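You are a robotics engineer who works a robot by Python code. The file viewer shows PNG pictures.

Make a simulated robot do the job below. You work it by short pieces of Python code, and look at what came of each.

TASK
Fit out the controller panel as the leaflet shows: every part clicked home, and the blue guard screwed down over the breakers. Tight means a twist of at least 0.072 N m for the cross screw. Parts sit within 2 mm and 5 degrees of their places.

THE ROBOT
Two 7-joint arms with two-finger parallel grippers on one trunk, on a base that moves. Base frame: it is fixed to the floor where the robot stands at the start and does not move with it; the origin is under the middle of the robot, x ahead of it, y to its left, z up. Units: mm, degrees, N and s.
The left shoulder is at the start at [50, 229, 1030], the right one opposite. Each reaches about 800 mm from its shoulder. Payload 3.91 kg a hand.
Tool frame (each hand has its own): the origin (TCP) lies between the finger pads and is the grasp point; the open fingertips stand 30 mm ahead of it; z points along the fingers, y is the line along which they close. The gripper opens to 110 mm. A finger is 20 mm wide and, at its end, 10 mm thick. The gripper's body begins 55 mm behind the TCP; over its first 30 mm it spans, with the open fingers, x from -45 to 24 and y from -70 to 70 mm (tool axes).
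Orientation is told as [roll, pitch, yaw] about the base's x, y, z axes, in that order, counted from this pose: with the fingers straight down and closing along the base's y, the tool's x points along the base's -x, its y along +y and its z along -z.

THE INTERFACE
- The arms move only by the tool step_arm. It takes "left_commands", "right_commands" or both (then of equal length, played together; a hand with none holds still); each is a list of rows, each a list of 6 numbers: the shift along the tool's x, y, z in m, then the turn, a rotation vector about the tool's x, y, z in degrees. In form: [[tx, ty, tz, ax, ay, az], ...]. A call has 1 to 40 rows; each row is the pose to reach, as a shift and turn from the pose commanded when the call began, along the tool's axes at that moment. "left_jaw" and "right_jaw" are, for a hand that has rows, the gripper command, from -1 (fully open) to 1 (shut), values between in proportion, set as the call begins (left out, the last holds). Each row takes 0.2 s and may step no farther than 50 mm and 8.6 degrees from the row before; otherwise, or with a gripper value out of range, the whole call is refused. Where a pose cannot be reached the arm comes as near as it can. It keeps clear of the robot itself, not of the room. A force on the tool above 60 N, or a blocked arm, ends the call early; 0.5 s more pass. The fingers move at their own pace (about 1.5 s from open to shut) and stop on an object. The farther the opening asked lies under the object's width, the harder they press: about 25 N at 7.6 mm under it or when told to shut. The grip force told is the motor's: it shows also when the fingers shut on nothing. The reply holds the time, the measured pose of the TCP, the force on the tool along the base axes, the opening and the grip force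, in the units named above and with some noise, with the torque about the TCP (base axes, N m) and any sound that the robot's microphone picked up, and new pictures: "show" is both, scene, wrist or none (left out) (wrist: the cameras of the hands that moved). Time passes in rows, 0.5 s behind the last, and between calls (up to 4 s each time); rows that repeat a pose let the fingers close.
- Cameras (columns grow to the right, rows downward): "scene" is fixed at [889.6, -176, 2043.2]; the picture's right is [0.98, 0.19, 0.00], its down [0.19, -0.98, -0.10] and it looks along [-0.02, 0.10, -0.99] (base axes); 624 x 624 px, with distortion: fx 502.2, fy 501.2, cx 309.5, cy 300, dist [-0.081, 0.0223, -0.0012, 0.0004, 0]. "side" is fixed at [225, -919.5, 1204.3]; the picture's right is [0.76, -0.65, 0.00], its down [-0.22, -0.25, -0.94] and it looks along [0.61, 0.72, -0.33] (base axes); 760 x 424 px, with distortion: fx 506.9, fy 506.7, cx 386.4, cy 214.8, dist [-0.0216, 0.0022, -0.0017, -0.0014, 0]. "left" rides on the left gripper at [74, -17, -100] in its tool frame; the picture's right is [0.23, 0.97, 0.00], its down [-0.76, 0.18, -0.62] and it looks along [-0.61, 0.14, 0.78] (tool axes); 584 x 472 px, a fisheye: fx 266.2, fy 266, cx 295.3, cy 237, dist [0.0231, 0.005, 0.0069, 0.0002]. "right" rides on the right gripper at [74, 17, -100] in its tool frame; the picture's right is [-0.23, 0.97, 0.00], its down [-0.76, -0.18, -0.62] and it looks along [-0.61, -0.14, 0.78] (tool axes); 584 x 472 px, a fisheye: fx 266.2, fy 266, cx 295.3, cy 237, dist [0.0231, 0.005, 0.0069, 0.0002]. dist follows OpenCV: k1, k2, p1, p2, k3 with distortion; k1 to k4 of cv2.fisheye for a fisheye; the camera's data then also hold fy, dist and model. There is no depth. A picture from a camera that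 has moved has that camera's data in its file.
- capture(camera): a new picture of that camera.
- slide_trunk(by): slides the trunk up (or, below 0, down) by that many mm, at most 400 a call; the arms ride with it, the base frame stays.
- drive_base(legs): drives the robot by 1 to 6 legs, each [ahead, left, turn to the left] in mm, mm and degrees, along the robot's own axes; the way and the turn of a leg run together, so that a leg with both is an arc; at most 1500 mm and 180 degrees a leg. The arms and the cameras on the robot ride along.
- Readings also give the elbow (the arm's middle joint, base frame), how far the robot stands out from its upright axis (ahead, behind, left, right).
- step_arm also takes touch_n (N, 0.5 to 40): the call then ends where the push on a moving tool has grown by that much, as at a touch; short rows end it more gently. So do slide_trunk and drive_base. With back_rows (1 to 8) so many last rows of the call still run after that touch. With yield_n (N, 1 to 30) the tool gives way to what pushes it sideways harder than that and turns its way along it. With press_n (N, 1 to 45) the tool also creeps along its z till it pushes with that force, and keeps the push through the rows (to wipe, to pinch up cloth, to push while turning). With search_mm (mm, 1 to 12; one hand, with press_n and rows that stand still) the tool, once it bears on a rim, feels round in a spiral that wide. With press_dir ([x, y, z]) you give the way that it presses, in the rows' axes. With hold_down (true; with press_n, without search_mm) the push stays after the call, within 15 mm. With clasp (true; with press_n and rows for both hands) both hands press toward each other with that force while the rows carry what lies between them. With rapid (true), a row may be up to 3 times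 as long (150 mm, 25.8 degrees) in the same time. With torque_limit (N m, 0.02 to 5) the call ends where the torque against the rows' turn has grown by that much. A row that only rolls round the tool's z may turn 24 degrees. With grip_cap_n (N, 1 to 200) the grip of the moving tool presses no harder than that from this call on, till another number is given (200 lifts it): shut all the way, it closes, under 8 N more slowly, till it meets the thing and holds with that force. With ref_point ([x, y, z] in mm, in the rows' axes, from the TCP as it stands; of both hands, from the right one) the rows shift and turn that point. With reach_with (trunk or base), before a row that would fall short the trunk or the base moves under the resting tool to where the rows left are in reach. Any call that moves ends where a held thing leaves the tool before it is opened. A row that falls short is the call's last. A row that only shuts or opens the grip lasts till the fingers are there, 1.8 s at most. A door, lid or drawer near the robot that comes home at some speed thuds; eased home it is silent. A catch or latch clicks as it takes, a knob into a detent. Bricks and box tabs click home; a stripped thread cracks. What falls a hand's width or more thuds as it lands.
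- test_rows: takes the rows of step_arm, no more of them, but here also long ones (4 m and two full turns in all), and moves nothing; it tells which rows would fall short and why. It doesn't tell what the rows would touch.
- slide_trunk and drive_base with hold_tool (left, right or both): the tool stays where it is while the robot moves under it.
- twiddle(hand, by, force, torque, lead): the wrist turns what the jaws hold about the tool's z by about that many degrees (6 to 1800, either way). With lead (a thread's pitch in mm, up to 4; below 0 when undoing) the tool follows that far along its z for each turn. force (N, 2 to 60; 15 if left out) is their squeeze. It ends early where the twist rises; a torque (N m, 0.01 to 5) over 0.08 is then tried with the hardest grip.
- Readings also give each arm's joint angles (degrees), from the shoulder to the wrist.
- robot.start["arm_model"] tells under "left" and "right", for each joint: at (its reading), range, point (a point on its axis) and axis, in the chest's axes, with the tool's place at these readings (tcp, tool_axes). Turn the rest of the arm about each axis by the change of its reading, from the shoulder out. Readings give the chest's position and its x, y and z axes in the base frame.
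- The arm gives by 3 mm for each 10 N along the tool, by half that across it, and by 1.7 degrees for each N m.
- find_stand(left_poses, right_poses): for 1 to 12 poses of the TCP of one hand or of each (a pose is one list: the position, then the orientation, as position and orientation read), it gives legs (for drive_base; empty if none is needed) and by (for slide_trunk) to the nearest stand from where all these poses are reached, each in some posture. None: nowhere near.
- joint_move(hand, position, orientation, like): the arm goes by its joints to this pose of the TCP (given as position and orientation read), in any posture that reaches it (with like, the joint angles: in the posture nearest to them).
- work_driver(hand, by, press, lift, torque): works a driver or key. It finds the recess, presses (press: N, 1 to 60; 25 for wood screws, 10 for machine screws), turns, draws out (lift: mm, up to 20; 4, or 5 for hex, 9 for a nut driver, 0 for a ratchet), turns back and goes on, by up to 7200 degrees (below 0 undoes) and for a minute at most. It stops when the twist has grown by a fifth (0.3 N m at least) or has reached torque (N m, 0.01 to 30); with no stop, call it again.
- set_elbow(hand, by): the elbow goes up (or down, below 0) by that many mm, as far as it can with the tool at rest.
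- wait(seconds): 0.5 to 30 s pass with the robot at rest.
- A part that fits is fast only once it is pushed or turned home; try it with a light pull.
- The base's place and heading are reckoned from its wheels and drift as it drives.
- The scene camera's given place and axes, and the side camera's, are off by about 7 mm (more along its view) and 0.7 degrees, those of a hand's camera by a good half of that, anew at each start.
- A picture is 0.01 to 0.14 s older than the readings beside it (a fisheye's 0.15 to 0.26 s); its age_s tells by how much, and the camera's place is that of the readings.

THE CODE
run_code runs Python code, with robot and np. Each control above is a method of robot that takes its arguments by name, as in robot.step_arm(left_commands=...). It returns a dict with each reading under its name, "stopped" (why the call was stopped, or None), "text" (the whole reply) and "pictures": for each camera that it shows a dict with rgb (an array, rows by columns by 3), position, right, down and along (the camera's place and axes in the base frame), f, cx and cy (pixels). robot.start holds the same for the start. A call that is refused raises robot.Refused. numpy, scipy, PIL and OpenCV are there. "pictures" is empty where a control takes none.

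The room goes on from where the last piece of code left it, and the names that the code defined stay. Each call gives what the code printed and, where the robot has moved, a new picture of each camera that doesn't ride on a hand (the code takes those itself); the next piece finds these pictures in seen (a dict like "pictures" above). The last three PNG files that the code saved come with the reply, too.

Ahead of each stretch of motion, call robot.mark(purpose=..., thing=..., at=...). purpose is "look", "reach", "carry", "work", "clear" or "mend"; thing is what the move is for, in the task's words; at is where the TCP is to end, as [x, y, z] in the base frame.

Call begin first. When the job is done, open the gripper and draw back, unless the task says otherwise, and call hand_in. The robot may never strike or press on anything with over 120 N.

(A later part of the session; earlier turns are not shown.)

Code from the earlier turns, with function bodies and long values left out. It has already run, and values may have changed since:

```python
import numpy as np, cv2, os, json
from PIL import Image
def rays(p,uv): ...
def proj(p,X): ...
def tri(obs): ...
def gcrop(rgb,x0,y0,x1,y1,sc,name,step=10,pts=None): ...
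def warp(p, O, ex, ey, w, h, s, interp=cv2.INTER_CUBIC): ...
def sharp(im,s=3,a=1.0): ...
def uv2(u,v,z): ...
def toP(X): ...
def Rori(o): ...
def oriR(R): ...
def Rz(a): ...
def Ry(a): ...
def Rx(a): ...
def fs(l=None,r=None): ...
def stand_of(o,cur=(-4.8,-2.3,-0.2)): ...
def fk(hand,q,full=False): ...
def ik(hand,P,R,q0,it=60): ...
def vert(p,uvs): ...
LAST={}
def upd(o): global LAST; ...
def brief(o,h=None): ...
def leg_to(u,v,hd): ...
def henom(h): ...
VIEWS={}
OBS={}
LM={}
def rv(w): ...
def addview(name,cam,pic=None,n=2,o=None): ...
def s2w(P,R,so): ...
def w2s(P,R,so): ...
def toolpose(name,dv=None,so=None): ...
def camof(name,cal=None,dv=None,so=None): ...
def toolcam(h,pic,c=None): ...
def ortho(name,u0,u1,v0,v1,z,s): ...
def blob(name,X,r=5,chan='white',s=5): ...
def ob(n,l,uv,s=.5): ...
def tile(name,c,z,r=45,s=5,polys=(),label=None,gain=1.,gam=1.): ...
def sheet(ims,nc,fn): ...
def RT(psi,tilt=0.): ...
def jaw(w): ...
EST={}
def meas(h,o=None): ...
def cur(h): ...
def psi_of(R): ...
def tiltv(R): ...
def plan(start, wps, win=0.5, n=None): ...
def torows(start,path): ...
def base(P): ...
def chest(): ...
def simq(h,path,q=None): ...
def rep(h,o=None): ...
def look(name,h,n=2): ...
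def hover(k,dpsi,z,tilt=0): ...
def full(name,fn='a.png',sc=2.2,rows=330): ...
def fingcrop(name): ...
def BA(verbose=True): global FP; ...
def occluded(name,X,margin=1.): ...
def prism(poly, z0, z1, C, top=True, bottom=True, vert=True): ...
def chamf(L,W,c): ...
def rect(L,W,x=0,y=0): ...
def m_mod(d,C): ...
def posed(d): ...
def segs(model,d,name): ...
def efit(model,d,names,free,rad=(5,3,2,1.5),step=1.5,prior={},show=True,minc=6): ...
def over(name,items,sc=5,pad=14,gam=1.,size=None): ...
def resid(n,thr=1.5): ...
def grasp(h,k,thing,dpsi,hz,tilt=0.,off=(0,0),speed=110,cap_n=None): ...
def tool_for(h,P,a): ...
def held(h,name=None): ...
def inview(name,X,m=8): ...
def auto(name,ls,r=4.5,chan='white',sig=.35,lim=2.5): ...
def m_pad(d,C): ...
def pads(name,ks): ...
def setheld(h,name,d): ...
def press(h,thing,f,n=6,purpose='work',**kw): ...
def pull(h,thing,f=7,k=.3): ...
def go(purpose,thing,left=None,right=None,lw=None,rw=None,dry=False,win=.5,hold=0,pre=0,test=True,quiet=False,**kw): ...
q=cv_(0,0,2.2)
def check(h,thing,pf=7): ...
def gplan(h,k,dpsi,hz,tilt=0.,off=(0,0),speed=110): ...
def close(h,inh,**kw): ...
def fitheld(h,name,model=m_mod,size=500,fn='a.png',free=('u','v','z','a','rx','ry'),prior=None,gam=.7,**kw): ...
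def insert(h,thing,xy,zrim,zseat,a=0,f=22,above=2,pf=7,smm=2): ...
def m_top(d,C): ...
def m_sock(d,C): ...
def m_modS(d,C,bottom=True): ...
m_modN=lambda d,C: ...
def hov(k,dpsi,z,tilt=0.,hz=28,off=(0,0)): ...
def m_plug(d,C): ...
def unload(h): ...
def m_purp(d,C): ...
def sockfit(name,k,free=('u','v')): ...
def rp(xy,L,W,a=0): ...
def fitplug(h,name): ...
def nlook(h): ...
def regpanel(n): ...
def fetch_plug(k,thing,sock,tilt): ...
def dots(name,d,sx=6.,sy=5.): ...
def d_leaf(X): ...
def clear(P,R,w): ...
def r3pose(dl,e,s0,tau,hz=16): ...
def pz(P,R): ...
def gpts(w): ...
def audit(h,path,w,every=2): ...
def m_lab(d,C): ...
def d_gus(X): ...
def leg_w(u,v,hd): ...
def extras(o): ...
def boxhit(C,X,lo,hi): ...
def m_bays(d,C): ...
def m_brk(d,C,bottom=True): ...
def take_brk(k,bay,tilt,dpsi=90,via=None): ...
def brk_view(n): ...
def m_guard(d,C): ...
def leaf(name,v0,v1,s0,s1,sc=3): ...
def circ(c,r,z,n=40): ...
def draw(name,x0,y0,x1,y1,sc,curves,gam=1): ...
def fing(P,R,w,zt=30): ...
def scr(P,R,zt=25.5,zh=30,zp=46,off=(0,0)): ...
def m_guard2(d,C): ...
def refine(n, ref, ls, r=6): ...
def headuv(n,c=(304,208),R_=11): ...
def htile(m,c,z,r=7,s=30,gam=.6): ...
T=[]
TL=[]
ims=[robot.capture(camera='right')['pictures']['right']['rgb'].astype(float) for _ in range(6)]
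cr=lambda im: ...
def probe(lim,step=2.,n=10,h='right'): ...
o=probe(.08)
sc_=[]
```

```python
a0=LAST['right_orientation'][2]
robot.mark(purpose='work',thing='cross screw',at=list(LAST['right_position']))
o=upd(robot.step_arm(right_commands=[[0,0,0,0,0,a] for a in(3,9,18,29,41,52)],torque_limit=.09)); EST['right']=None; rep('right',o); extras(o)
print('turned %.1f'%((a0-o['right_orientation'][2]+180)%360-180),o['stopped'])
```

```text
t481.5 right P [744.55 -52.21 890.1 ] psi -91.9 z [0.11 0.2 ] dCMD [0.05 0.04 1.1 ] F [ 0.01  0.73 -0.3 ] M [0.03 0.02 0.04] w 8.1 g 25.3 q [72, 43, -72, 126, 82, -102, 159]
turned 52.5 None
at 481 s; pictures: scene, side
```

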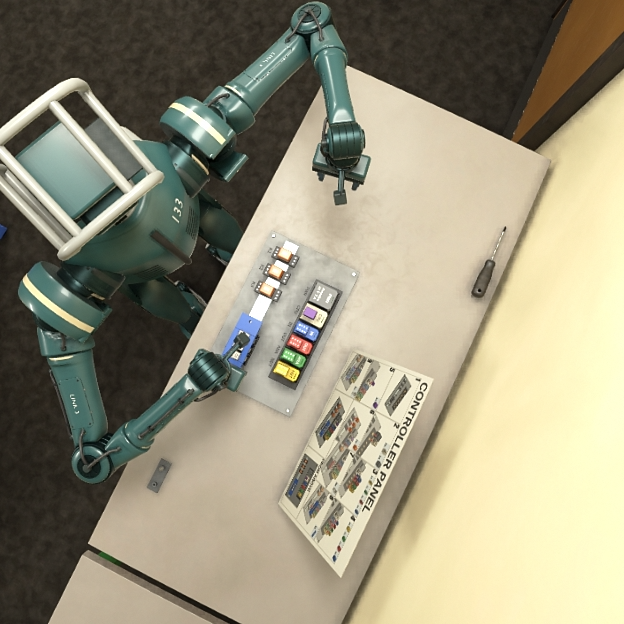

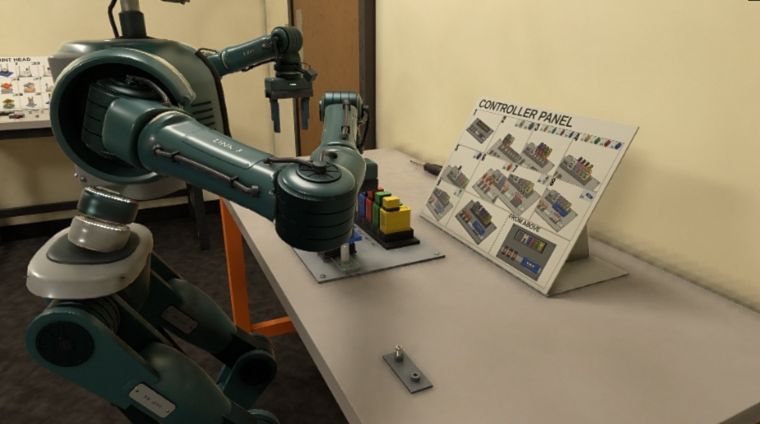

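```python
ims=[]
for m in('L9','L17','L7','L26'):
    p=camof(m); uv=proj(p,[[1215,360,812],[1215,590,812],[1240,420,830],[1195,420,800]]); x0,y0=np.maximum(uv.min(0)-12,0).astype(int); x1,y1=np.minimum(uv.max(0)+12,[584,472]).astype(int)
    print(m,p['position'].round(0),x0,y0,x1,y1,VIEWS[m]['stand'],toolpose(m)[0].round(0),any(k[0]==m for k in OBS))
for m,f in(('L9','a.png'),('L17','b.png'),('L7','c.png')):
    p=camof(m); uv=proj(p,[[1215,360,812],[1215,590,812],[1240,420,830],[1195,420,800]]); x0,y0=np.maximum(uv.min(0)-12,0).astype(int); x1,y1=np.minimum(uv.max(0)+12,[584,472]).astype(int)
    gcrop(p['rgb'],x0,y0,x1,y1,5,f)
print(chest())
```

```text
L9 [1165.  330. 1032.] 28 9 269 94 A [1127.  315.  918.] False
L17 [1026.  413.  973.] 0 0 97 262 A [1019.  486.  876.] False
L7 [1059.  229. 1015.] 0 20 68 198 A [1001.  274.  918.] True
L26 [1010.  407.  966.] 231 188 469 264 C [1110.  405.  896.] False
(array([ 430.  ,  160.47, 1089.7 ]), array([[ 0.98,  0.21,  0.  ],
       [-0.21,  0.98,  0.  ],
       [ 0.  ,  0.  ,  1.  ]]))
at 481 s; pictures: a.png, b.png, c.png
```

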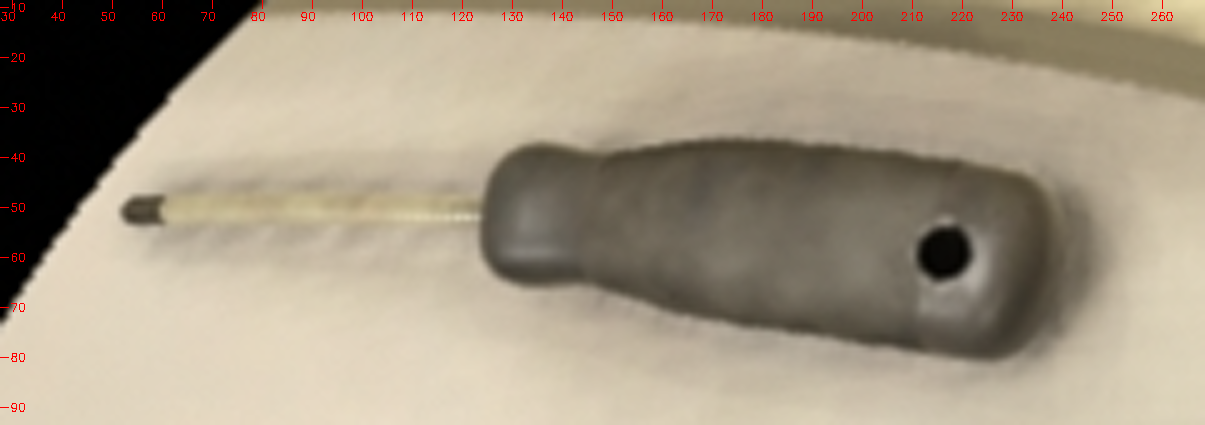

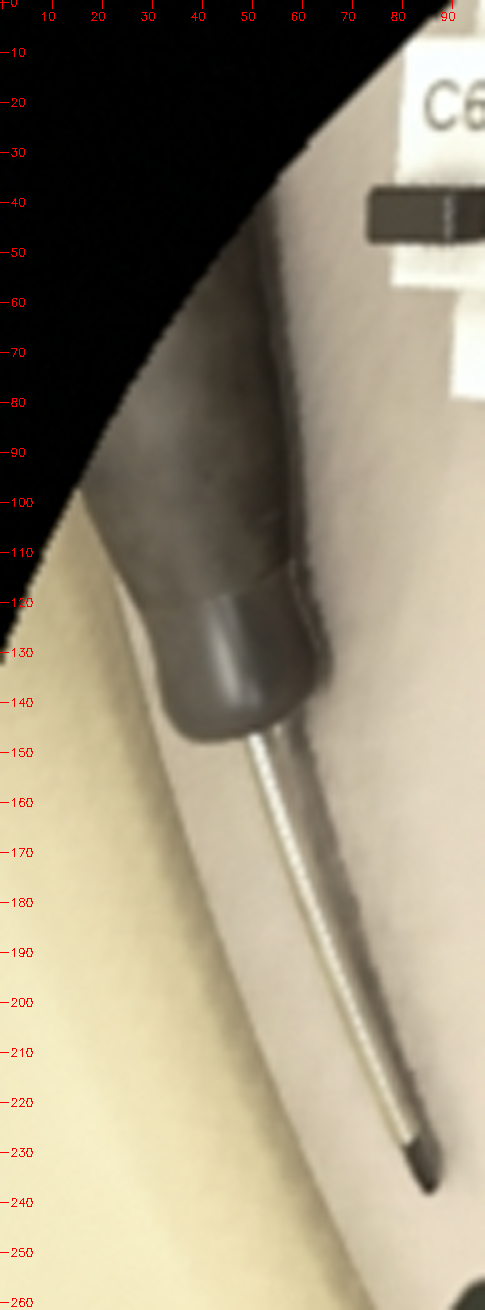

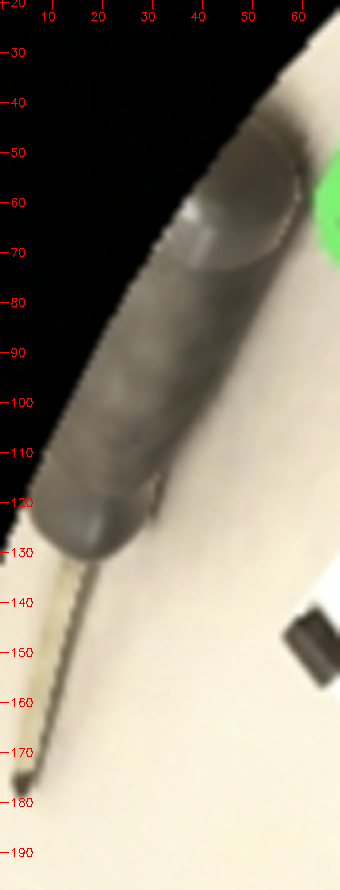

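```python
tip,e=tri([(camof('L9'),(52,51)),(camof('L17'),(86,238)),(camof('L7'),(4,178.5))]); print(tip.round(1),e)
t2,e=tri([(camof('L9'),(60,50.7)),(camof('L17'),(82.3,227.5))]); print(t2.round(1),e)
col,e=tri([(camof('L9'),(136,51.3)),(camof('L17'),(47,134))]); print(col.round(1),e)
ax=(col-t2)/np.linalg.norm(col-t2); print(ax)
# profile from L9: silhouette points -> (s, r)
p=camof('L9'); 
def sr(p,uv,A,ax):
    d=rays(p,np.array([uv],float))[0]; C=p['position']; M=np.c_[ax,-d]; s,t=np.linalg.lstsq(M,C-A,rcond=None)[0]; nn=np.cross(ax,d); return round(s,1),round((C-A)@nn/np.linalg.norm(nn),1)
for a,b in [((90,47.2),(90,53)),((136,37.2),(136,65.8)),((147,39.5),(146,65.5)),((160,37.8),(158,69.5)),((175,36.2),(172,73)),((195,38),(192,76)),((215,40.5),(212,79)),((230,43),(226,80.5))]:
    print(sr(p,a,tip,ax),sr(p,b,tip,ax))
print('collar front',sr(p,(124,51.5),tip,ax),'butt',sr(p,(238,62),tip,ax))
def RD(th,psi=90): return Ry(-th)@RT(psi,0)
print(RD(20)[:,2])
for th in(10,15,20,25,30):
    R=RD(th); P=col-R[:,2]*25
    S=cur('left'); t=robot.test_rows(left_commands=torows(S,[(P+[0,0,60],R),(P,R)]))['text']; print(th,t[:400])
```

```text
[1214.5  579.3  804.4] [array([0.5, 0.1]), array([ 0.6, -0.2]), array([-0.7,  0.2])]
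[1214.5  566.3  805.3] [array([0.6, 0.2]), array([-0.2,  0.6])]
[1215.   468.3  812.6] [array([0.9, 0.4]), array([-0.4,  1. ])]
[ 0.   -1.    0.07]
(np.float64(55.1), np.float64(3.0)) (np.float64(55.7), np.float64(-2.5))
(np.float64(108.9), np.float64(12.6)) (np.float64(112.6), np.float64(-12.4))
(np.float64(120.5), np.float64(11.0)) (np.float64(123.1), np.float64(-11.4))
(np.float64(133.3), np.float64(13.0)) (np.float64(135.9), np.float64(-13.9))
(np.float64(147.3), np.float64(15.3)) (np.float64(150.0), np.float64(-15.6))
(np.float64(165.3), np.float64(15.3)) (np.float64(168.7), np.float64(-15.9))
(np.float64(182.4), np.float64(15.2)) (np.float64(186.4), np.float64(-15.8))
(np.float64(194.8), np.float64(15.0)) (np.float64(198.1), np.float64(-15.1))
collar front (np.float64(97.2), np.float64(-0.4)) butt (np.float64(204.2), np.float64(1.2))
[ 0.34  0.   -0.94]
10 left hand would fall short: row 1, 2 (row 1: the arm is stretched; short by 51.0 mm and 2.0 degrees; no clear posture reaches the last pose from here; it does with the base 100.0 mm ahead and 0.0 to the left; with reach_with the robot looks for a place from which the rows are in reach)
15 left hand would fall short: row 1, 2 (row 1: the arm is stretched; short by 31.0 mm and 1.0 degrees; no clear posture reaches the last pose from here; it does with the base 100.0 mm ahead and 0.0 to the left; it does with the tool turned by [-8.0, -29.0, 0.0] degrees about the base axes; with reach_with the robot looks for a place from which the rows are in reach)
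20 left hand would fall short: row 1, 2 (row 1: the arm is stretched; short by 12.0 mm and 1.0 degrees; no clear posture reaches the last pose from here; it does with the base 100.0 mm ahead and 0.0 to the left; it does with the tool turned by [-8.0, -29.0, 0.0] degrees about the base axes; with reach_with the robot looks for a place from which the rows are in reach)
25 every row is in reach
30 every row is in reach
at 481 s; pictures: scene, side
```

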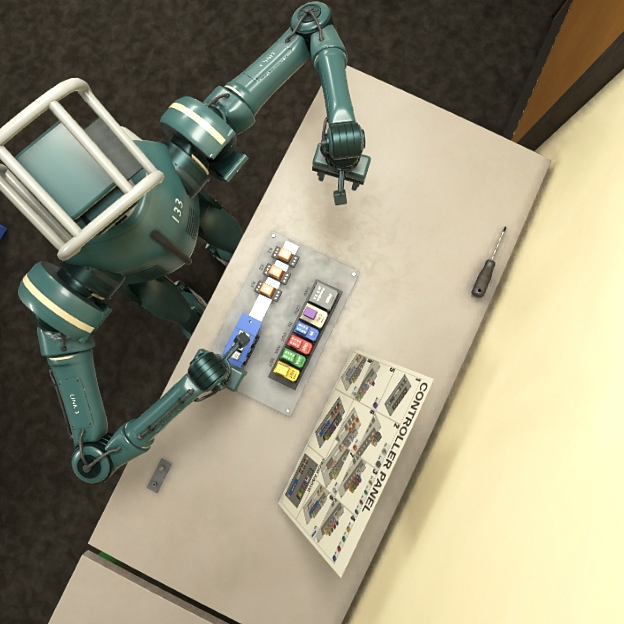

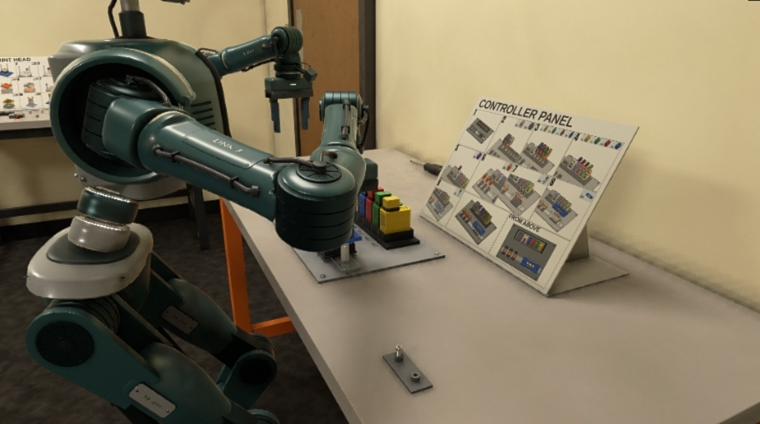

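```python
DR=dict(tip=np.array([1214.5,579.3,803.5]),ax=np.array([.003,-1,.078])); DR['ax']/=np.linalg.norm(DR['ax'])
def dgrasp(th=26,s=160,d=4.5,D_=None):
    D_=D_ or DR; x=D_['ax']; z=np.array([np.sin(np.radians(th)),0,-np.cos(np.radians(th))]); z=z-x*(z@x); z/=np.linalg.norm(z); R=np.c_[x,np.cross(z,x),z]
    return D_['tip']+x*s-z*(30-d),R
Pg,Rg=dgrasp(); print(Pg.round(1),Rg.round(2),RT(90,0).round(2))
P,R=cur('right'); S1=LM['screw1']
RW=[(P+[0,0,14],R,50),(np.array([738,-110,925.]),RT(-65,0),170),(np.r_[S1[:2]+[0,15],880],RT(15,0),170),(np.r_[S1[:2],862],RT(20,0),60),(np.r_[S1[:2],846.8],RT(20,0),30)]
LW=[(Pg-Rg[:,2]*90,Rg,150),(Pg-Rg[:,2]*40,Rg,70)]
pa=go(None,None,right=RW,left=LW,dry=True,pre={'right':2})
print([ (j['range']) for j in (robot.start['arm_model']['right']['joints'] if 'joints' in robot.start['arm_model']['right'] else [])])
def RH(az):  # left hand level, pointing along azimuth az, camera up
    z=np.array([np.cos(np.radians(az)),np.sin(np.radians(az)),0]); x=np.array([0,0,1.]); return np.c_[x,np.cross(z,x),z]
SL=cur('left'); SR=cur('right')
for H,az in(((800,215,1040),-90),((830,215,1040),-90),((800,230,1040),-110),((800,200,1040),-70)):
    H=np.array(H,float); Rl=RH(az); Pl=H-Rl[:,2]*25.5
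    tl=robot.test_rows(left_commands=torows(SL,[(Pg-Rg[:,2]*90,Rg),(Pg,Rg),(Pg-Rg[:,2]*120,Rg),(Pl,Rl)]))['text']
    Rr=RT(az+90,0)
    tr=robot.test_rows(right_commands=torows(SR,[(SR[0]+[0,0,60],RT(-10,0)),(H+[0,0,85],Rr),(H+[0,0,20],Rr),(np.r_[LM['post1'][:2],1045],RT(45,0)),(np.r_[LM['post2'][:2],1045],RT(45,0))]))['text']
    print(H,az,'\n L',tl[:300],'\n R',tr[:400])
```

```text
[1203.8  421.5  838.8] [[ 0.   -0.9   0.44]
 [-1.   -0.04 -0.07]
 [ 0.08 -0.44 -0.9 ]] [[-0. -1.  0.]
 [-1.  0.  0.]
 [ 0.  0. -1.]]
24 rows; every row is in reach
left q end [ 83.  40. -85.  44. -98.  61. -72.] elbow [ 809.  501. 1062.] err 0.0009
right q end [ 62.  85. -70. 109.  85. -83.  -8.] elbow [ 410. -383. 1074.] err 0.0009
[]
[ 800.  215. 1040.] -90 
 L every row is in reach 
 R every row is in reach
[ 830.  215. 1040.] -90 
 L every row is in reach 
 R every row is in reach
[ 800.  230. 1040.] -110 
 L every row is in reach 
 R every row is in reach
[ 800.  200. 1040.] -70 
 L left hand would fall short: row 4 (row 4: joint 4 at its end (1 is at the shoulder); short by 28.0 mm and 5.0 degrees; the last pose is in reach with the trunk moved by 100.0 mm; with reach_with the robot looks for a place from which the rows are in reach) 
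 R every row is in reach
at 481 s; pictures: scene, side
```

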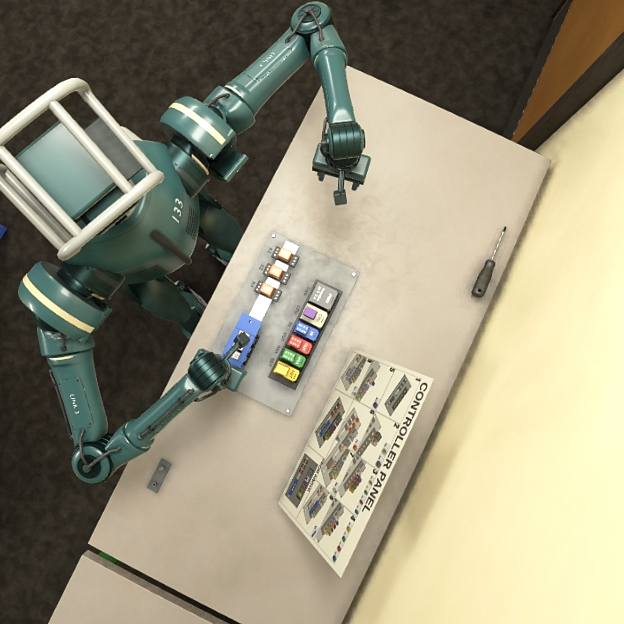

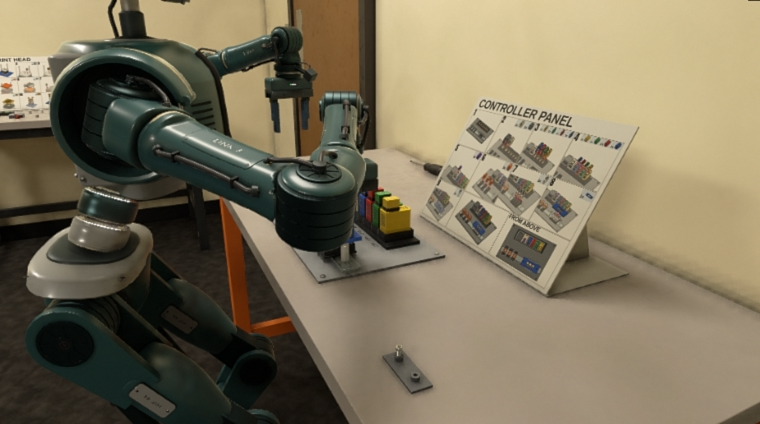

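```python
n0=nlook('right'); full(n0,'c.png')
EST['right']=None; P,R=cur('right'); RW[0]=(P+[0,0,14],R,50)
o=go('reach','cross screw',right=RW,left=LW,rw=22,lw=42,pre={'right':2})
n=nlook('right'); nl=nlook('left'); full(nl,'a.png')
p=camof(n); P,R=toolpose(n)
cs=scr(P,R)[:2]+[(circ(S1,4.5,S1[2]),(0,255,255)),(circ(S1,5.7,802),(0,0,255))]
sheet([draw(n,265,165,345,240,8,[],.7),draw(n,265,165,345,240,8,cs,.7)],2,'b.png')
```

```text
R32 dis [-0.1   0.08  0.57 -0.06 -0.16 -0.2 ]
t486.6 left P [1186.01  424.94  875.  ] psi 92.1 z [25.1  -4.31] dCMD [-0.17  0.67  0.4 ] F [ 0.5   0.45 -0.2 ] M [-0.03 -0.01  0.03] w 42.2 g 0.1 q [84, 40, -85, 45, -97, 61, -72]
t486.6 right P [ 705.84 -343.45  847.1 ] psi 19.9 z [-0.32  0.31] dCMD [ 0.44 -0.42  0.3 ] F [-0.06 -0.53 -0.2 ] M [-0.01 -0.02 -0.02] w 22.1 g 0.1 q [63, 85, -71, 109, 86, -84, -8]
R33 dis [-0.63 -0.14  0.23 -0.18 -0.08 -0.18]
L35 dis [1.55 0.09 0.42 0.04 0.15 0.29]
at 487 s; pictures: scene, side, c.png, a.png, b.png
```

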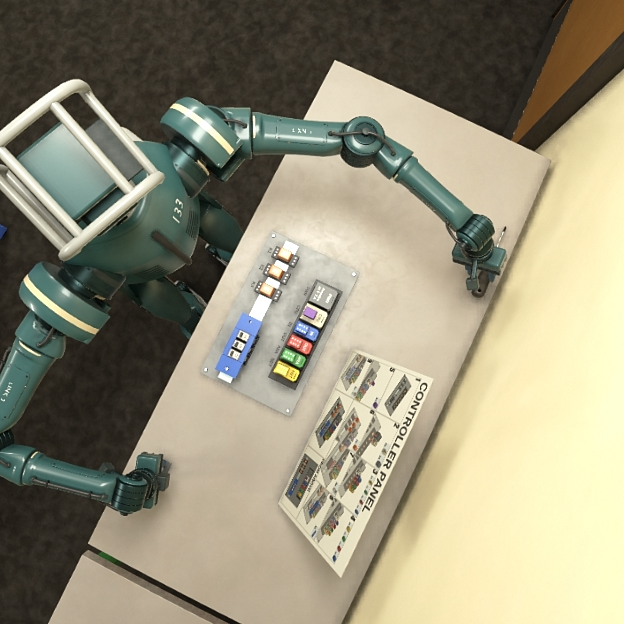

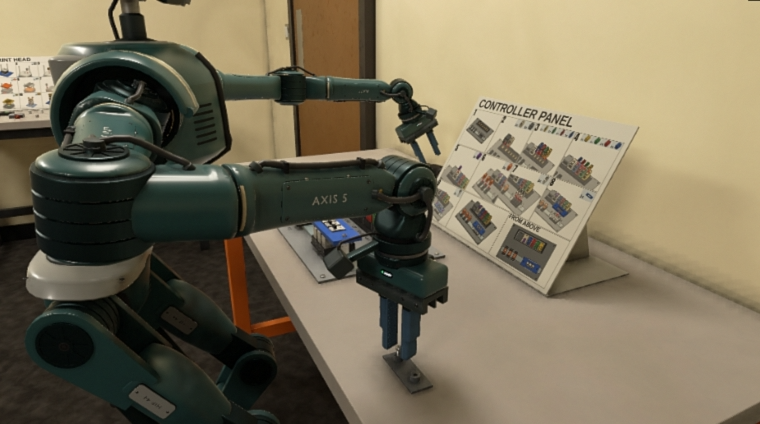

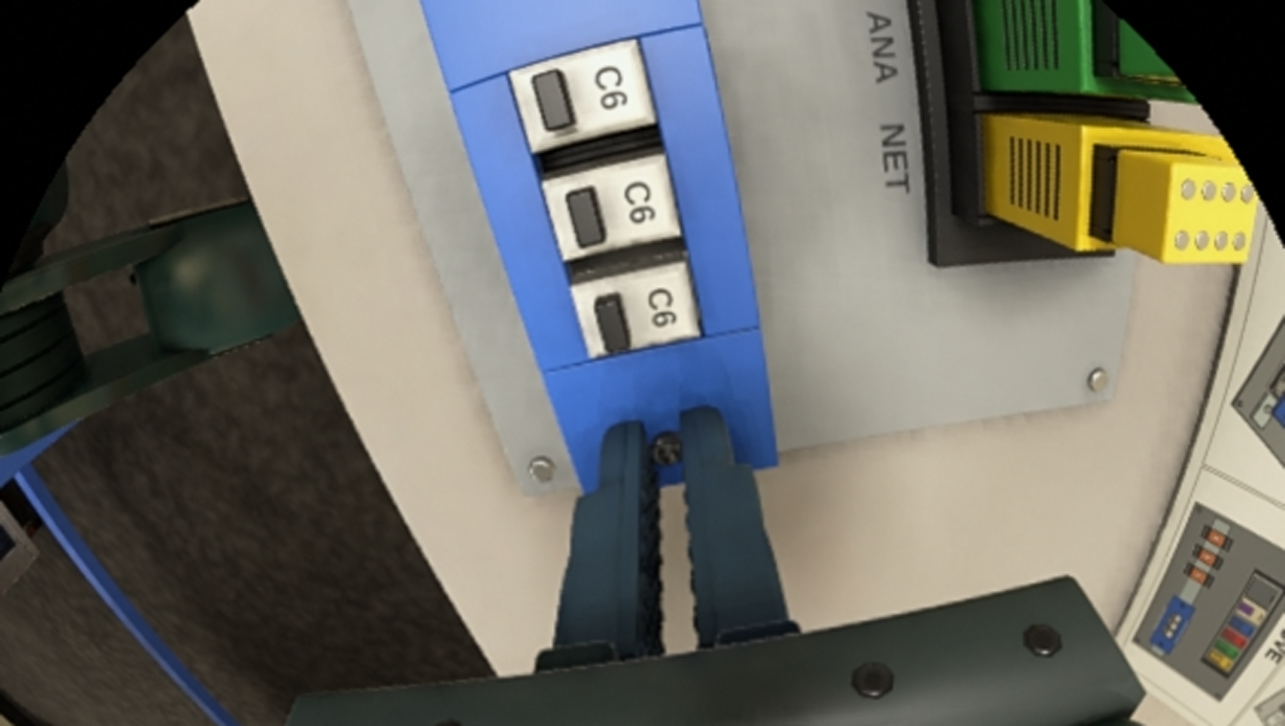

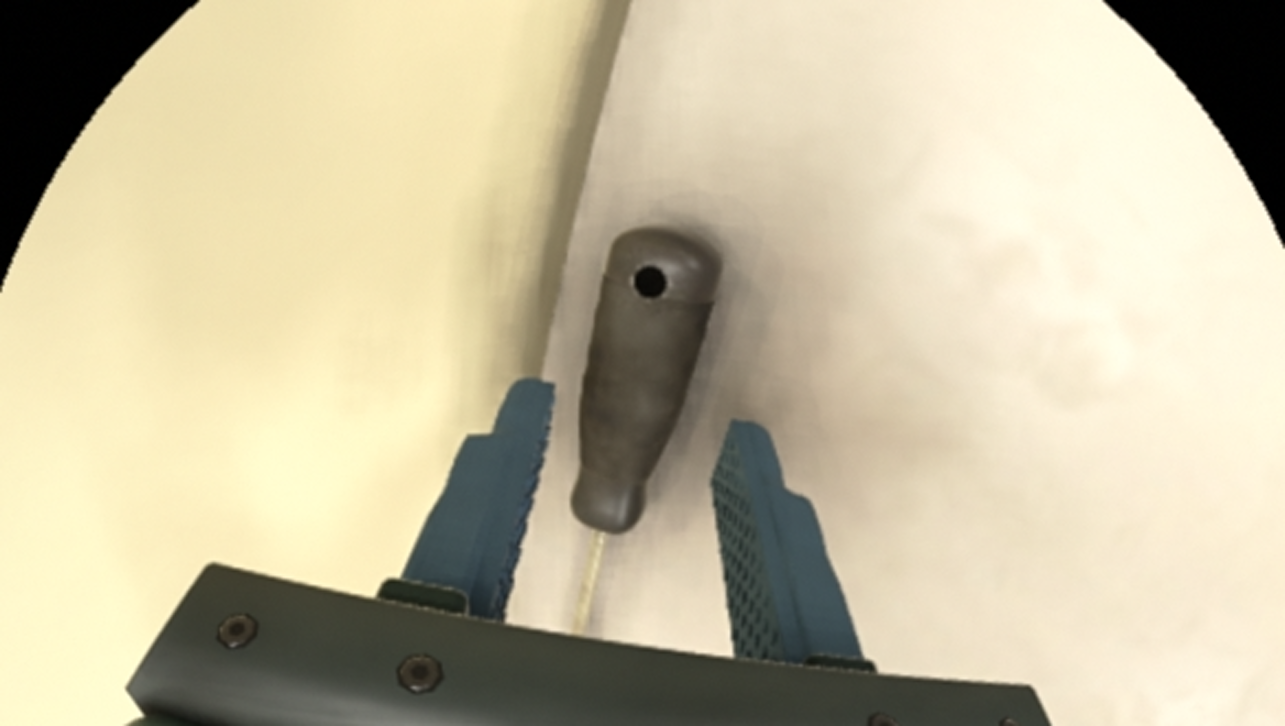

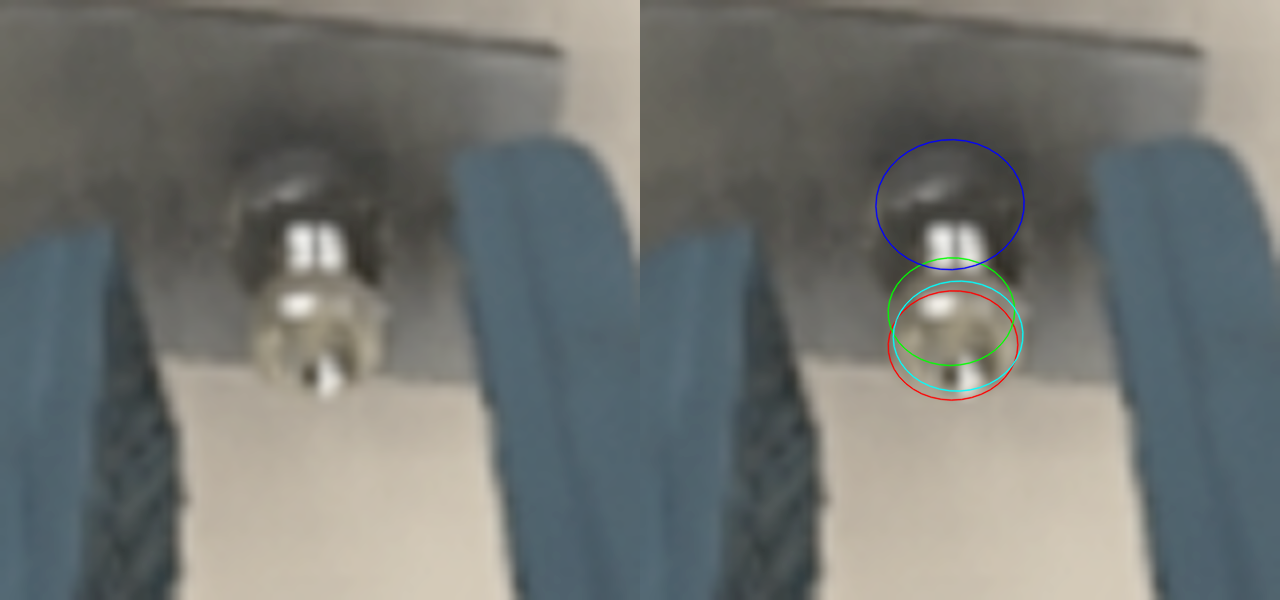

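```python
def m_drv(d,C):
    # origin on the axis at s=160; x towards the butt
    k=d['rs']; S=[]; pr=[((16,2.75),(55,2.75)),((55,2.75),(95,2.75)),((106,12.3*k),(114,12.3*k)),((125,11.6*k),(143,14.8*k)),((150,15.45*k),(170,15.5*k)),((170,15.5*k),(192,15.4*k))]
    rho=np.hypot(C[1],C[2]); e1=np.array([0,C[1],C[2]])/rho; e2=np.array([0,-e1[2],e1[1]])
    for (s0,r0),(s1,r1) in pr:
        m=(r1-r0)/(s1-s0); c=np.clip((r0+m*(C[0]+160-s0))/rho,-1,1)
        for sg in(-1,1):
            e=c*e1+sg*np.sqrt(1-c*c)*e2; S.append((np.array([s0-160,0,0])+r0*e,np.array([s1-160,0,0])+r1*e))
    return S
c0=DR['tip']+DR['ax']*160
dd=dict(u=c0[0],v=c0[1],z=c0[2],a=-89.8,rx=0.,ry=-4.4,rs=1.)
print(posed(dd)[1][:,0])
dd=efit(m_drv,dd,['L35','L9','L17','L7'],['u','z','a','ry','rs'],rad=(5,3,2))
d35=efit(m_drv,dd,['L35'],['u','z','a'],rad=(3,2))
def dcurves(name,d):
    P,R=posed(d); C=R.T@(camof(name)['position']-P); cs=[(np.array([P+R@a,P+R@b]),(0,255,255)) for a,b in m_drv(d,C)]
    a=np.linspace(0,2*np.pi,30)
    for s,r in((204,9),(97,8),(0,.7),(13,2.75)): cs.append((np.array([P+R@np.array([s-160,r*np.cos(t),r*np.sin(t)]) for t in a]),(255,0,0)))
    return cs
Image.fromarray(draw('L35',230,90,360,300,4,dcurves('L35',dd))).save('a.png')
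print(toolpose('L35')[0].round(2))
```

```text
[ 0.   -1.    0.08]
{'u': 1215.64, 'z': 815.21, 'a': -91.96, 'ry': -7.61, 'rs': 1.03} n 241 mad 0.34
{'u': 1215.54, 'z': 815.44, 'a': -91.83} n 75 mad 0.16
[1186.06  424.15  874.85]
at 487 s; pictures: a.png
```

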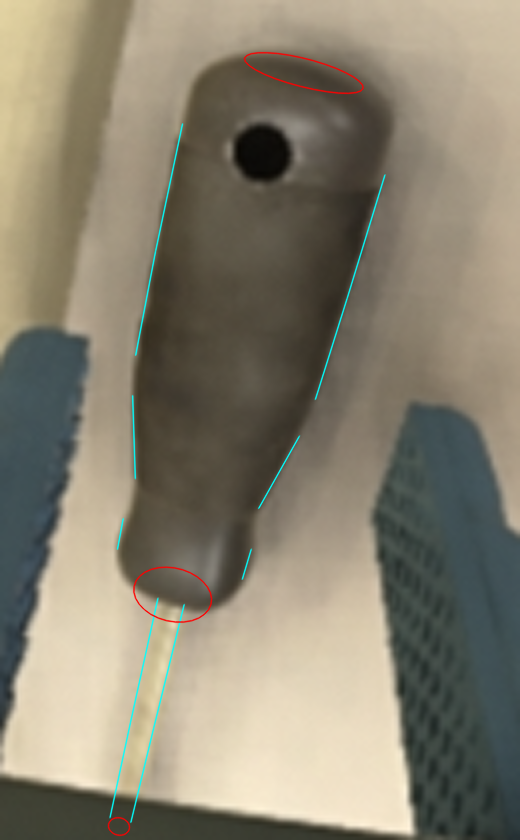

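```python
d0=dict(u=c0[0],v=c0[1],z=816.,a=-90.3,rx=0.,ry=-4.7,rs=1.01)
for views,free in((['L35'],['u','a','rs']),(['L9'],['u','a','rs']),(['L35','L9'],['u','z','a','rs']),(['L35'],['u','z','a'])):
    dq=efit(m_drv,d0,views,free,rad=(4,2.5,1.5))
dd=efit(m_drv,d0,['L35'],['u','a','rs'],rad=(4,2.5,1.5))
hole,e=tri([(camof('L35'),q(650,282)),(camof('L9'),(216.3,59))]); print(hole.round(1),e)
P,R=posed(dd); print('hole in part frame',(R.T@(hole-P)).round(1))
sheet([draw('L35',230,90,360,300,4,dcurves('L35',dd)),cv2.resize(draw('L9',40,20,250,100,4,dcurves('L9',dd)),None,fx=1,fy=1)],2,'a.png')
```

```text
{'u': 1215.31, 'a': -90.73, 'rs': 1.02} n 77 mad 0.24
{'u': 1215.2, 'a': -90.09, 'rs': 1.02} n 78 mad 0.12
{'u': 1215.18, 'z': 816.24, 'a': -90.43, 'rs': 1.02} n 145 mad 0.19
{'u': 1214.89, 'z': 816.97, 'a': -90.78} n 79 mad 0.24
{'u': 1215.31, 'a': -90.73, 'rs': 1.02} n 77 mad 0.24
[1211.5  387.8  835.9] [array([-0.9,  0.8]), array([0.7, 0.6])]
hole in part frame [33.6 -3.4 17.2]
at 487 s; pictures: a.png
```

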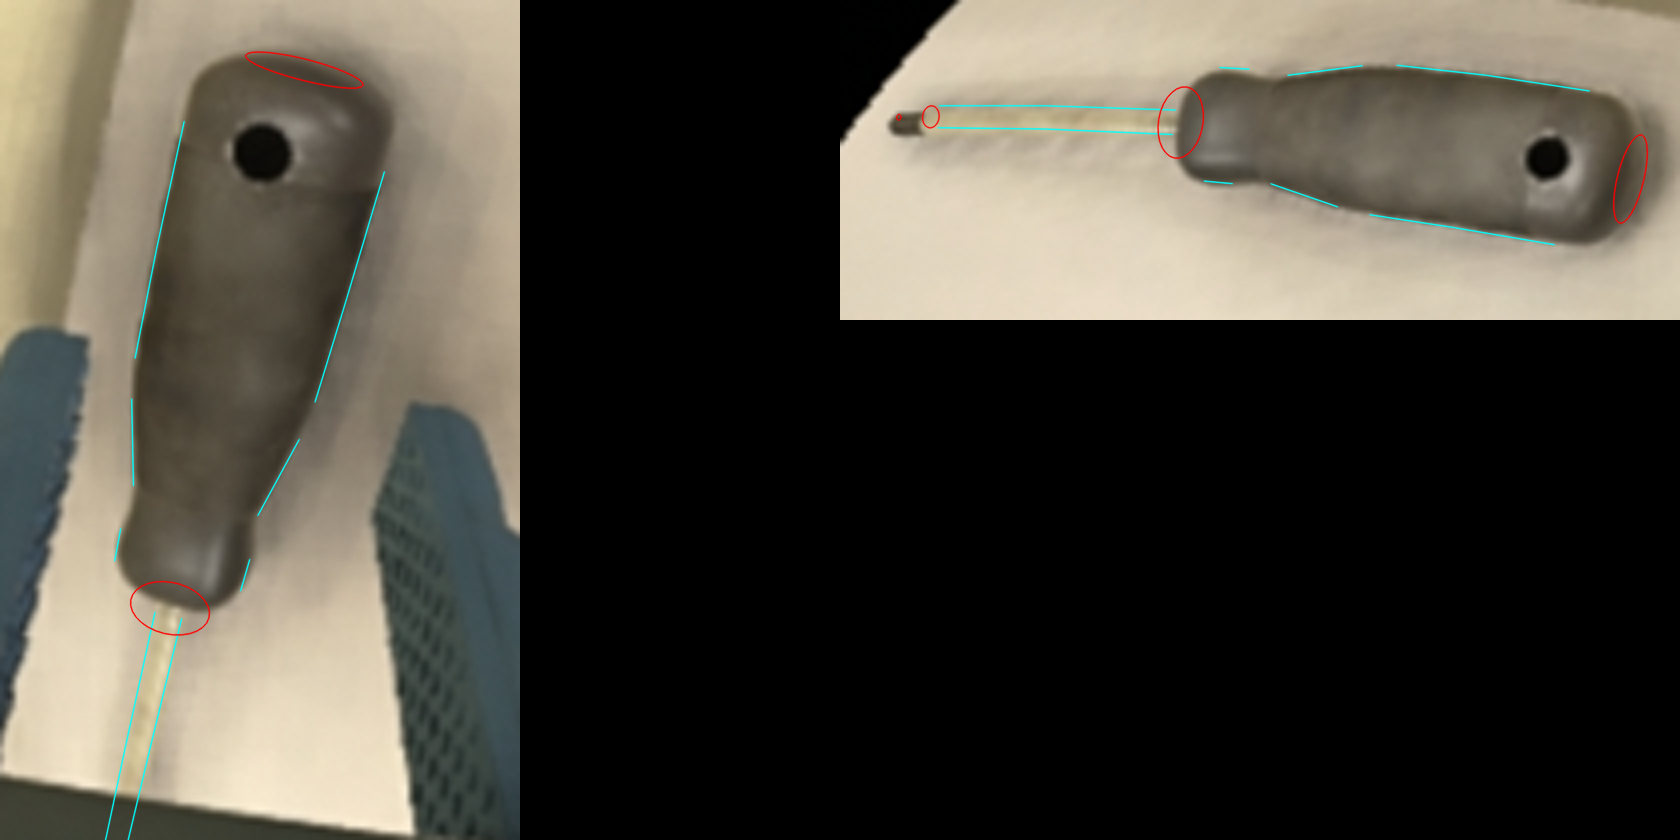

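```python
dd.update(u=1215.2,z=816.2,a=-90.5,rs=1.02); P,R=posed(dd); DR=dict(tip=P-R[:,0]*160,ax=R[:,0]); DR0=dict(dd)
Pg,Rg=dgrasp(26,161,4.2); Pg=Pg-Rg[:,1]*.4
Pr,Rr=cur('right')
o=go('reach','screwdriver',left=[(Pg-Rg[:,2]*20,Rg,24),(Pg,Rg,20)],right=[(Pr,Rr,50)],lw=38.5,rw=0,win=.3,touch_n=4)
nl=nlook('left'); d36=efit(m_drv,dd,[nl],['u','z','a'],rad=(4,2.5,1.5)); P,R=toolpose(nl); print('axis in tool',(R.T@(posed(d36)[0]-P)).round(2),(R.T@posed(d36)[1][:,0]).round(3))
Image.fromarray(draw(nl,210,90,380,300,4,dcurves(nl,d36))).save('a.png')
n=nlook('right'); Image.fromarray(draw(n,265,165,345,240,8,scr(*toolpose(n)),.7)).save('b.png')
```

```text
t489.1 left P [1203.37  421.17  841.4 ] psi 92.0 z [25.19 -4.13] dCMD [-0.86  0.38  1.85] F [0.7 0.5 0.8] M [ 0.02 -0.01 -0.03] w 38.1 g 0.0 q [81, 32, -83, 29, -95, 57, -80]
t489.1 right P [ 705.74 -343.48  847.2 ] psi 19.9 z [-0.32  0.31] dCMD [-0.42 -0.07  0.21] F [-0.17 -0.15  0.3 ] M [-0.01  0.02  0.01] w 8.0 g 25.1 q [63, 85, -70, 109, 86, -84, -8]
L36 dis [-1.02  0.05  0.67 -0.13 -0.18  0.16]
{'u': 1215.3, 'z': 816.89, 'a': -90.22} n 64 mad 0.18
axis in tool [-0.11  0.08 26.95] [ 1.  0. -0.]
R34 dis [-0.65 -0.13  0.31 -0.18 -0.07 -0.18]
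at 489 s; pictures: scene, side, a.png, b.png
```

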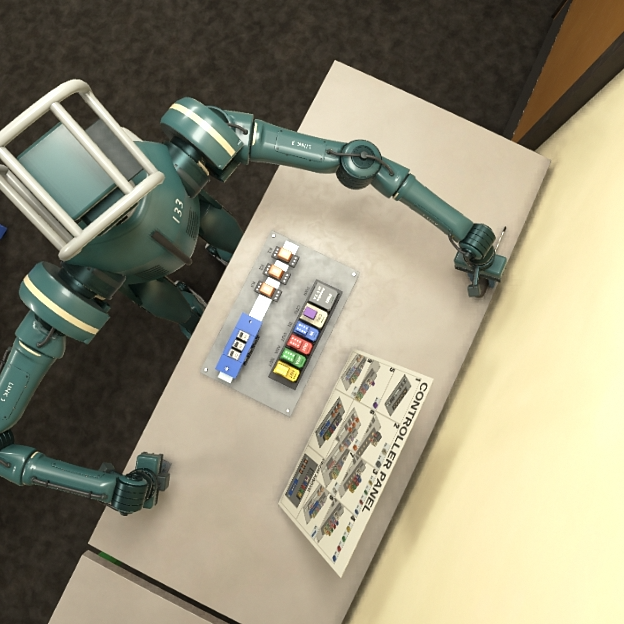

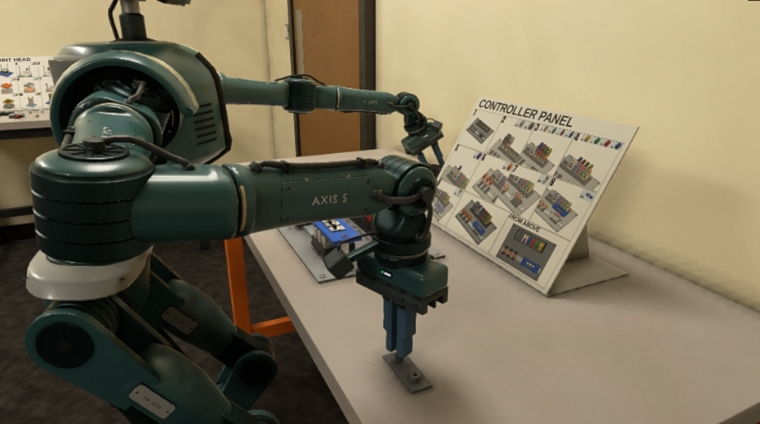

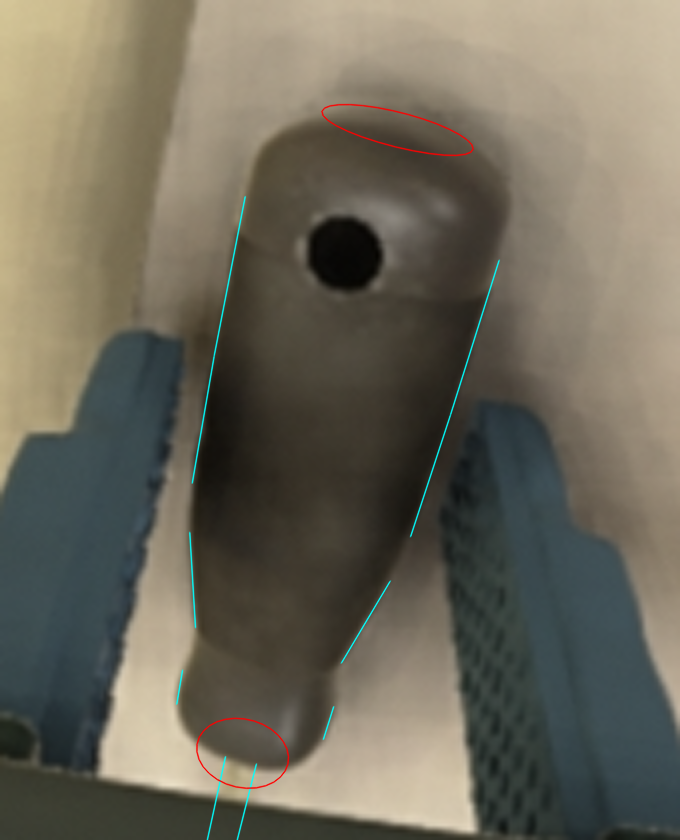

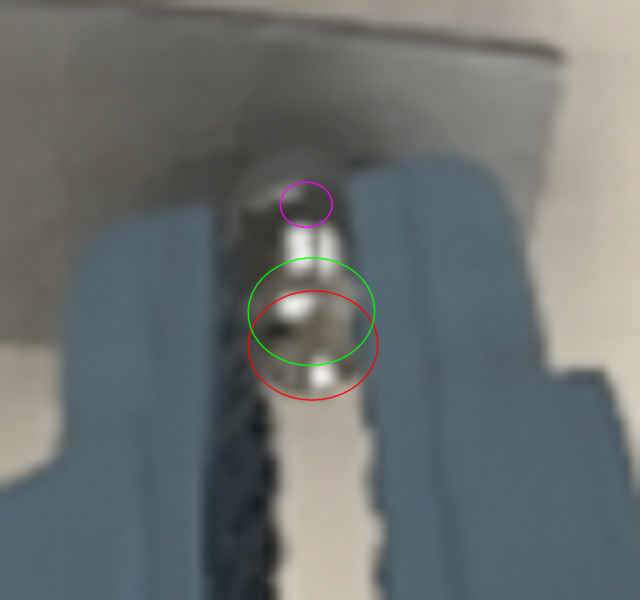

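```python
P,R=cur('left')
o=go('reach','screwdriver',left=[(P+R[:,2]*1.5,R,8)],lw=34.3,win=.1,touch_n=5)
P,R=cur('left')
o=go(None,None,left=[(P,R,50)],lw=0,win=.1,test=False)
nl=nlook('left'); d37=efit(m_drv,d36,[nl],['u','z','a'],rad=(4,2.5,1.5)); P,R=toolpose(nl); print('axis in tool',(R.T@(posed(d37)[0]-P)).round(2),(R.T@posed(d37)[1][:,0]).round(3))
Image.fromarray(draw(nl,210,90,380,300,4,dcurves(nl,d37))).save('a.png'); PICK=(P.copy(),R.copy()); PICKM=meas('left')
```

```text
t489.9 left P [1203.2   421.03  839.4 ] psi 91.9 z [25.19 -4.17] dCMD [-0.96 -0.52 -0.31] F [-0.35  0.53  2.2 ] M [0.01 0.07 0.  ] w 34.4 g 0.3 q [81, 32, -83, 29, -95, 57, -81]
t490.4 left P [1203.2   421.03  839.4 ] psi 91.9 z [25.27 -4.17] dCMD [-0.96 -0.52 -0.31] F [-0.73  0.42  1.9 ] M [0. 0. 0.] w 33.6 g 22.6 q [81, 32, -83, 29, -95, 57, -81]
L37 dis [ 0.66 -0.65  0.9  -0.06 -0.13  0.23]
{'u': 1215.72, 'z': 815.62, 'a': -89.6} n 63 mad 0.21
axis in tool [-1.05 -0.39 26.44] [ 1.   -0.01  0.  ]
at 490 s; pictures: scene, side, a.png
```

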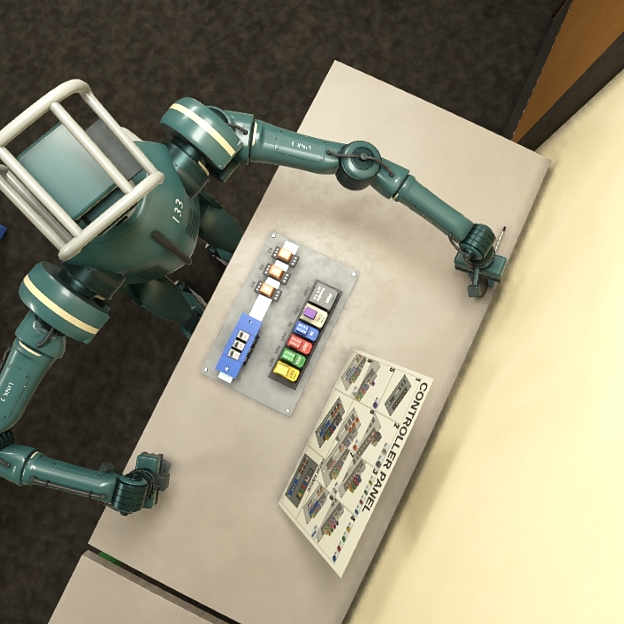

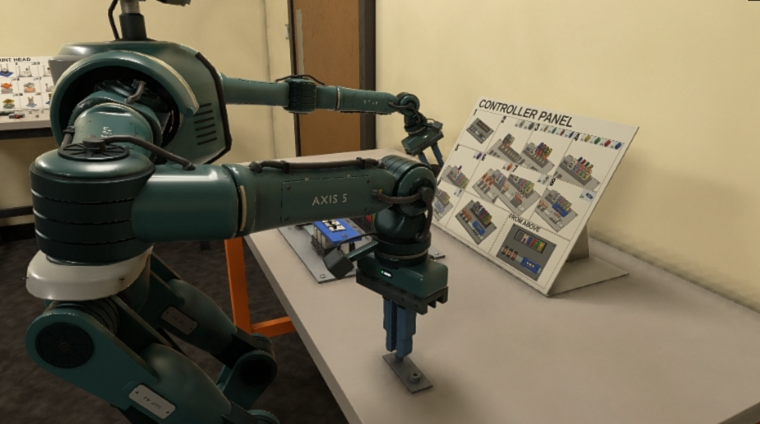

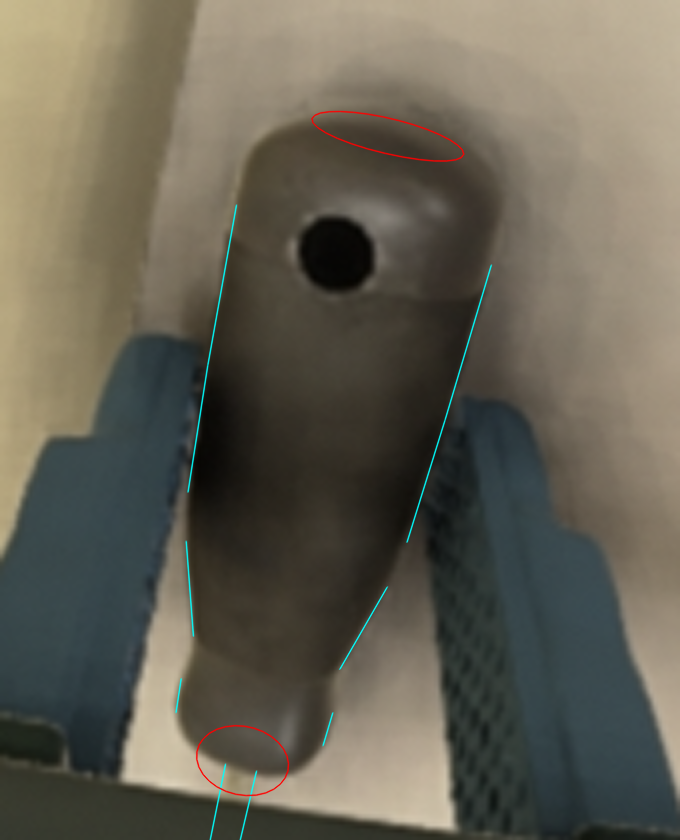

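```python
P,R=cur('left'); Pr,Rr=cur('right')
o=go('carry','cross screw',right=[(Pr+[0,0,15],Rr,30)],left=[(P+[-5,0,16],R,30)],win=.2,hold=1)
nl=nlook('left'); P,R=toolpose(nl)
def din(name,x,y,z,ry=0,rz=0):
    P,R=toolpose(name); X=P+R@[x,y,z]; ax=R@rv([0,ry,rz])[:,0]
    return dict(u=X[0],v=X[1],z=X[2],a=np.degrees(np.arctan2(ax[1],ax[0])),rx=0.,ry=-np.degrees(np.arcsin(ax[2])),rs=1.02)
d38=efit(m_drv,din(nl,-1,0,26.4),[nl],['u','z','a'],rad=(4,2.5,1.5)); print('axis in tool',(R.T@(posed(d38)[0]-P)).round(2),(R.T@posed(d38)[1][:,0]).round(3))
sheet([draw('L37',210,90,380,300,3.5,[]),draw(nl,210,90,380,300,3.5,dcurves(nl,d38))],2,'a.png')
```

```text
t491.5 left P [1199.65  421.53  854.3 ] psi 91.9 z [25.18 -4.26] dCMD [ 0.96  0.86 -0.87] F [-0.43  1.23 -0.6 ] M [-0.07  0.02  0.01] w 33.6 g 22.6 q [82, 35, -84, 34, -96, 59, -78]
t491.5 right P [ 704.97 -343.69  862.1 ] psi 19.9 z [-0.32  0.31] dCMD [-1.1  -0.26  0.06] F [ 0.01 -0.41  0.1 ] M [-0.02  0.   -0.03] w 8.0 g 24.9 q [64, 85, -69, 109, 87, -86, -8]
L38 dis [ 0.89  1.   -0.03 -0.02 -0.03  0.22]
{'u': 1211.22, 'z': 830.58, 'a': -89.37} n 64 mad 0.22
axis in tool [-0.99 -0.45 26.44] [ 1.   -0.01  0.01]
at 492 s; pictures: scene, side, a.png
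```

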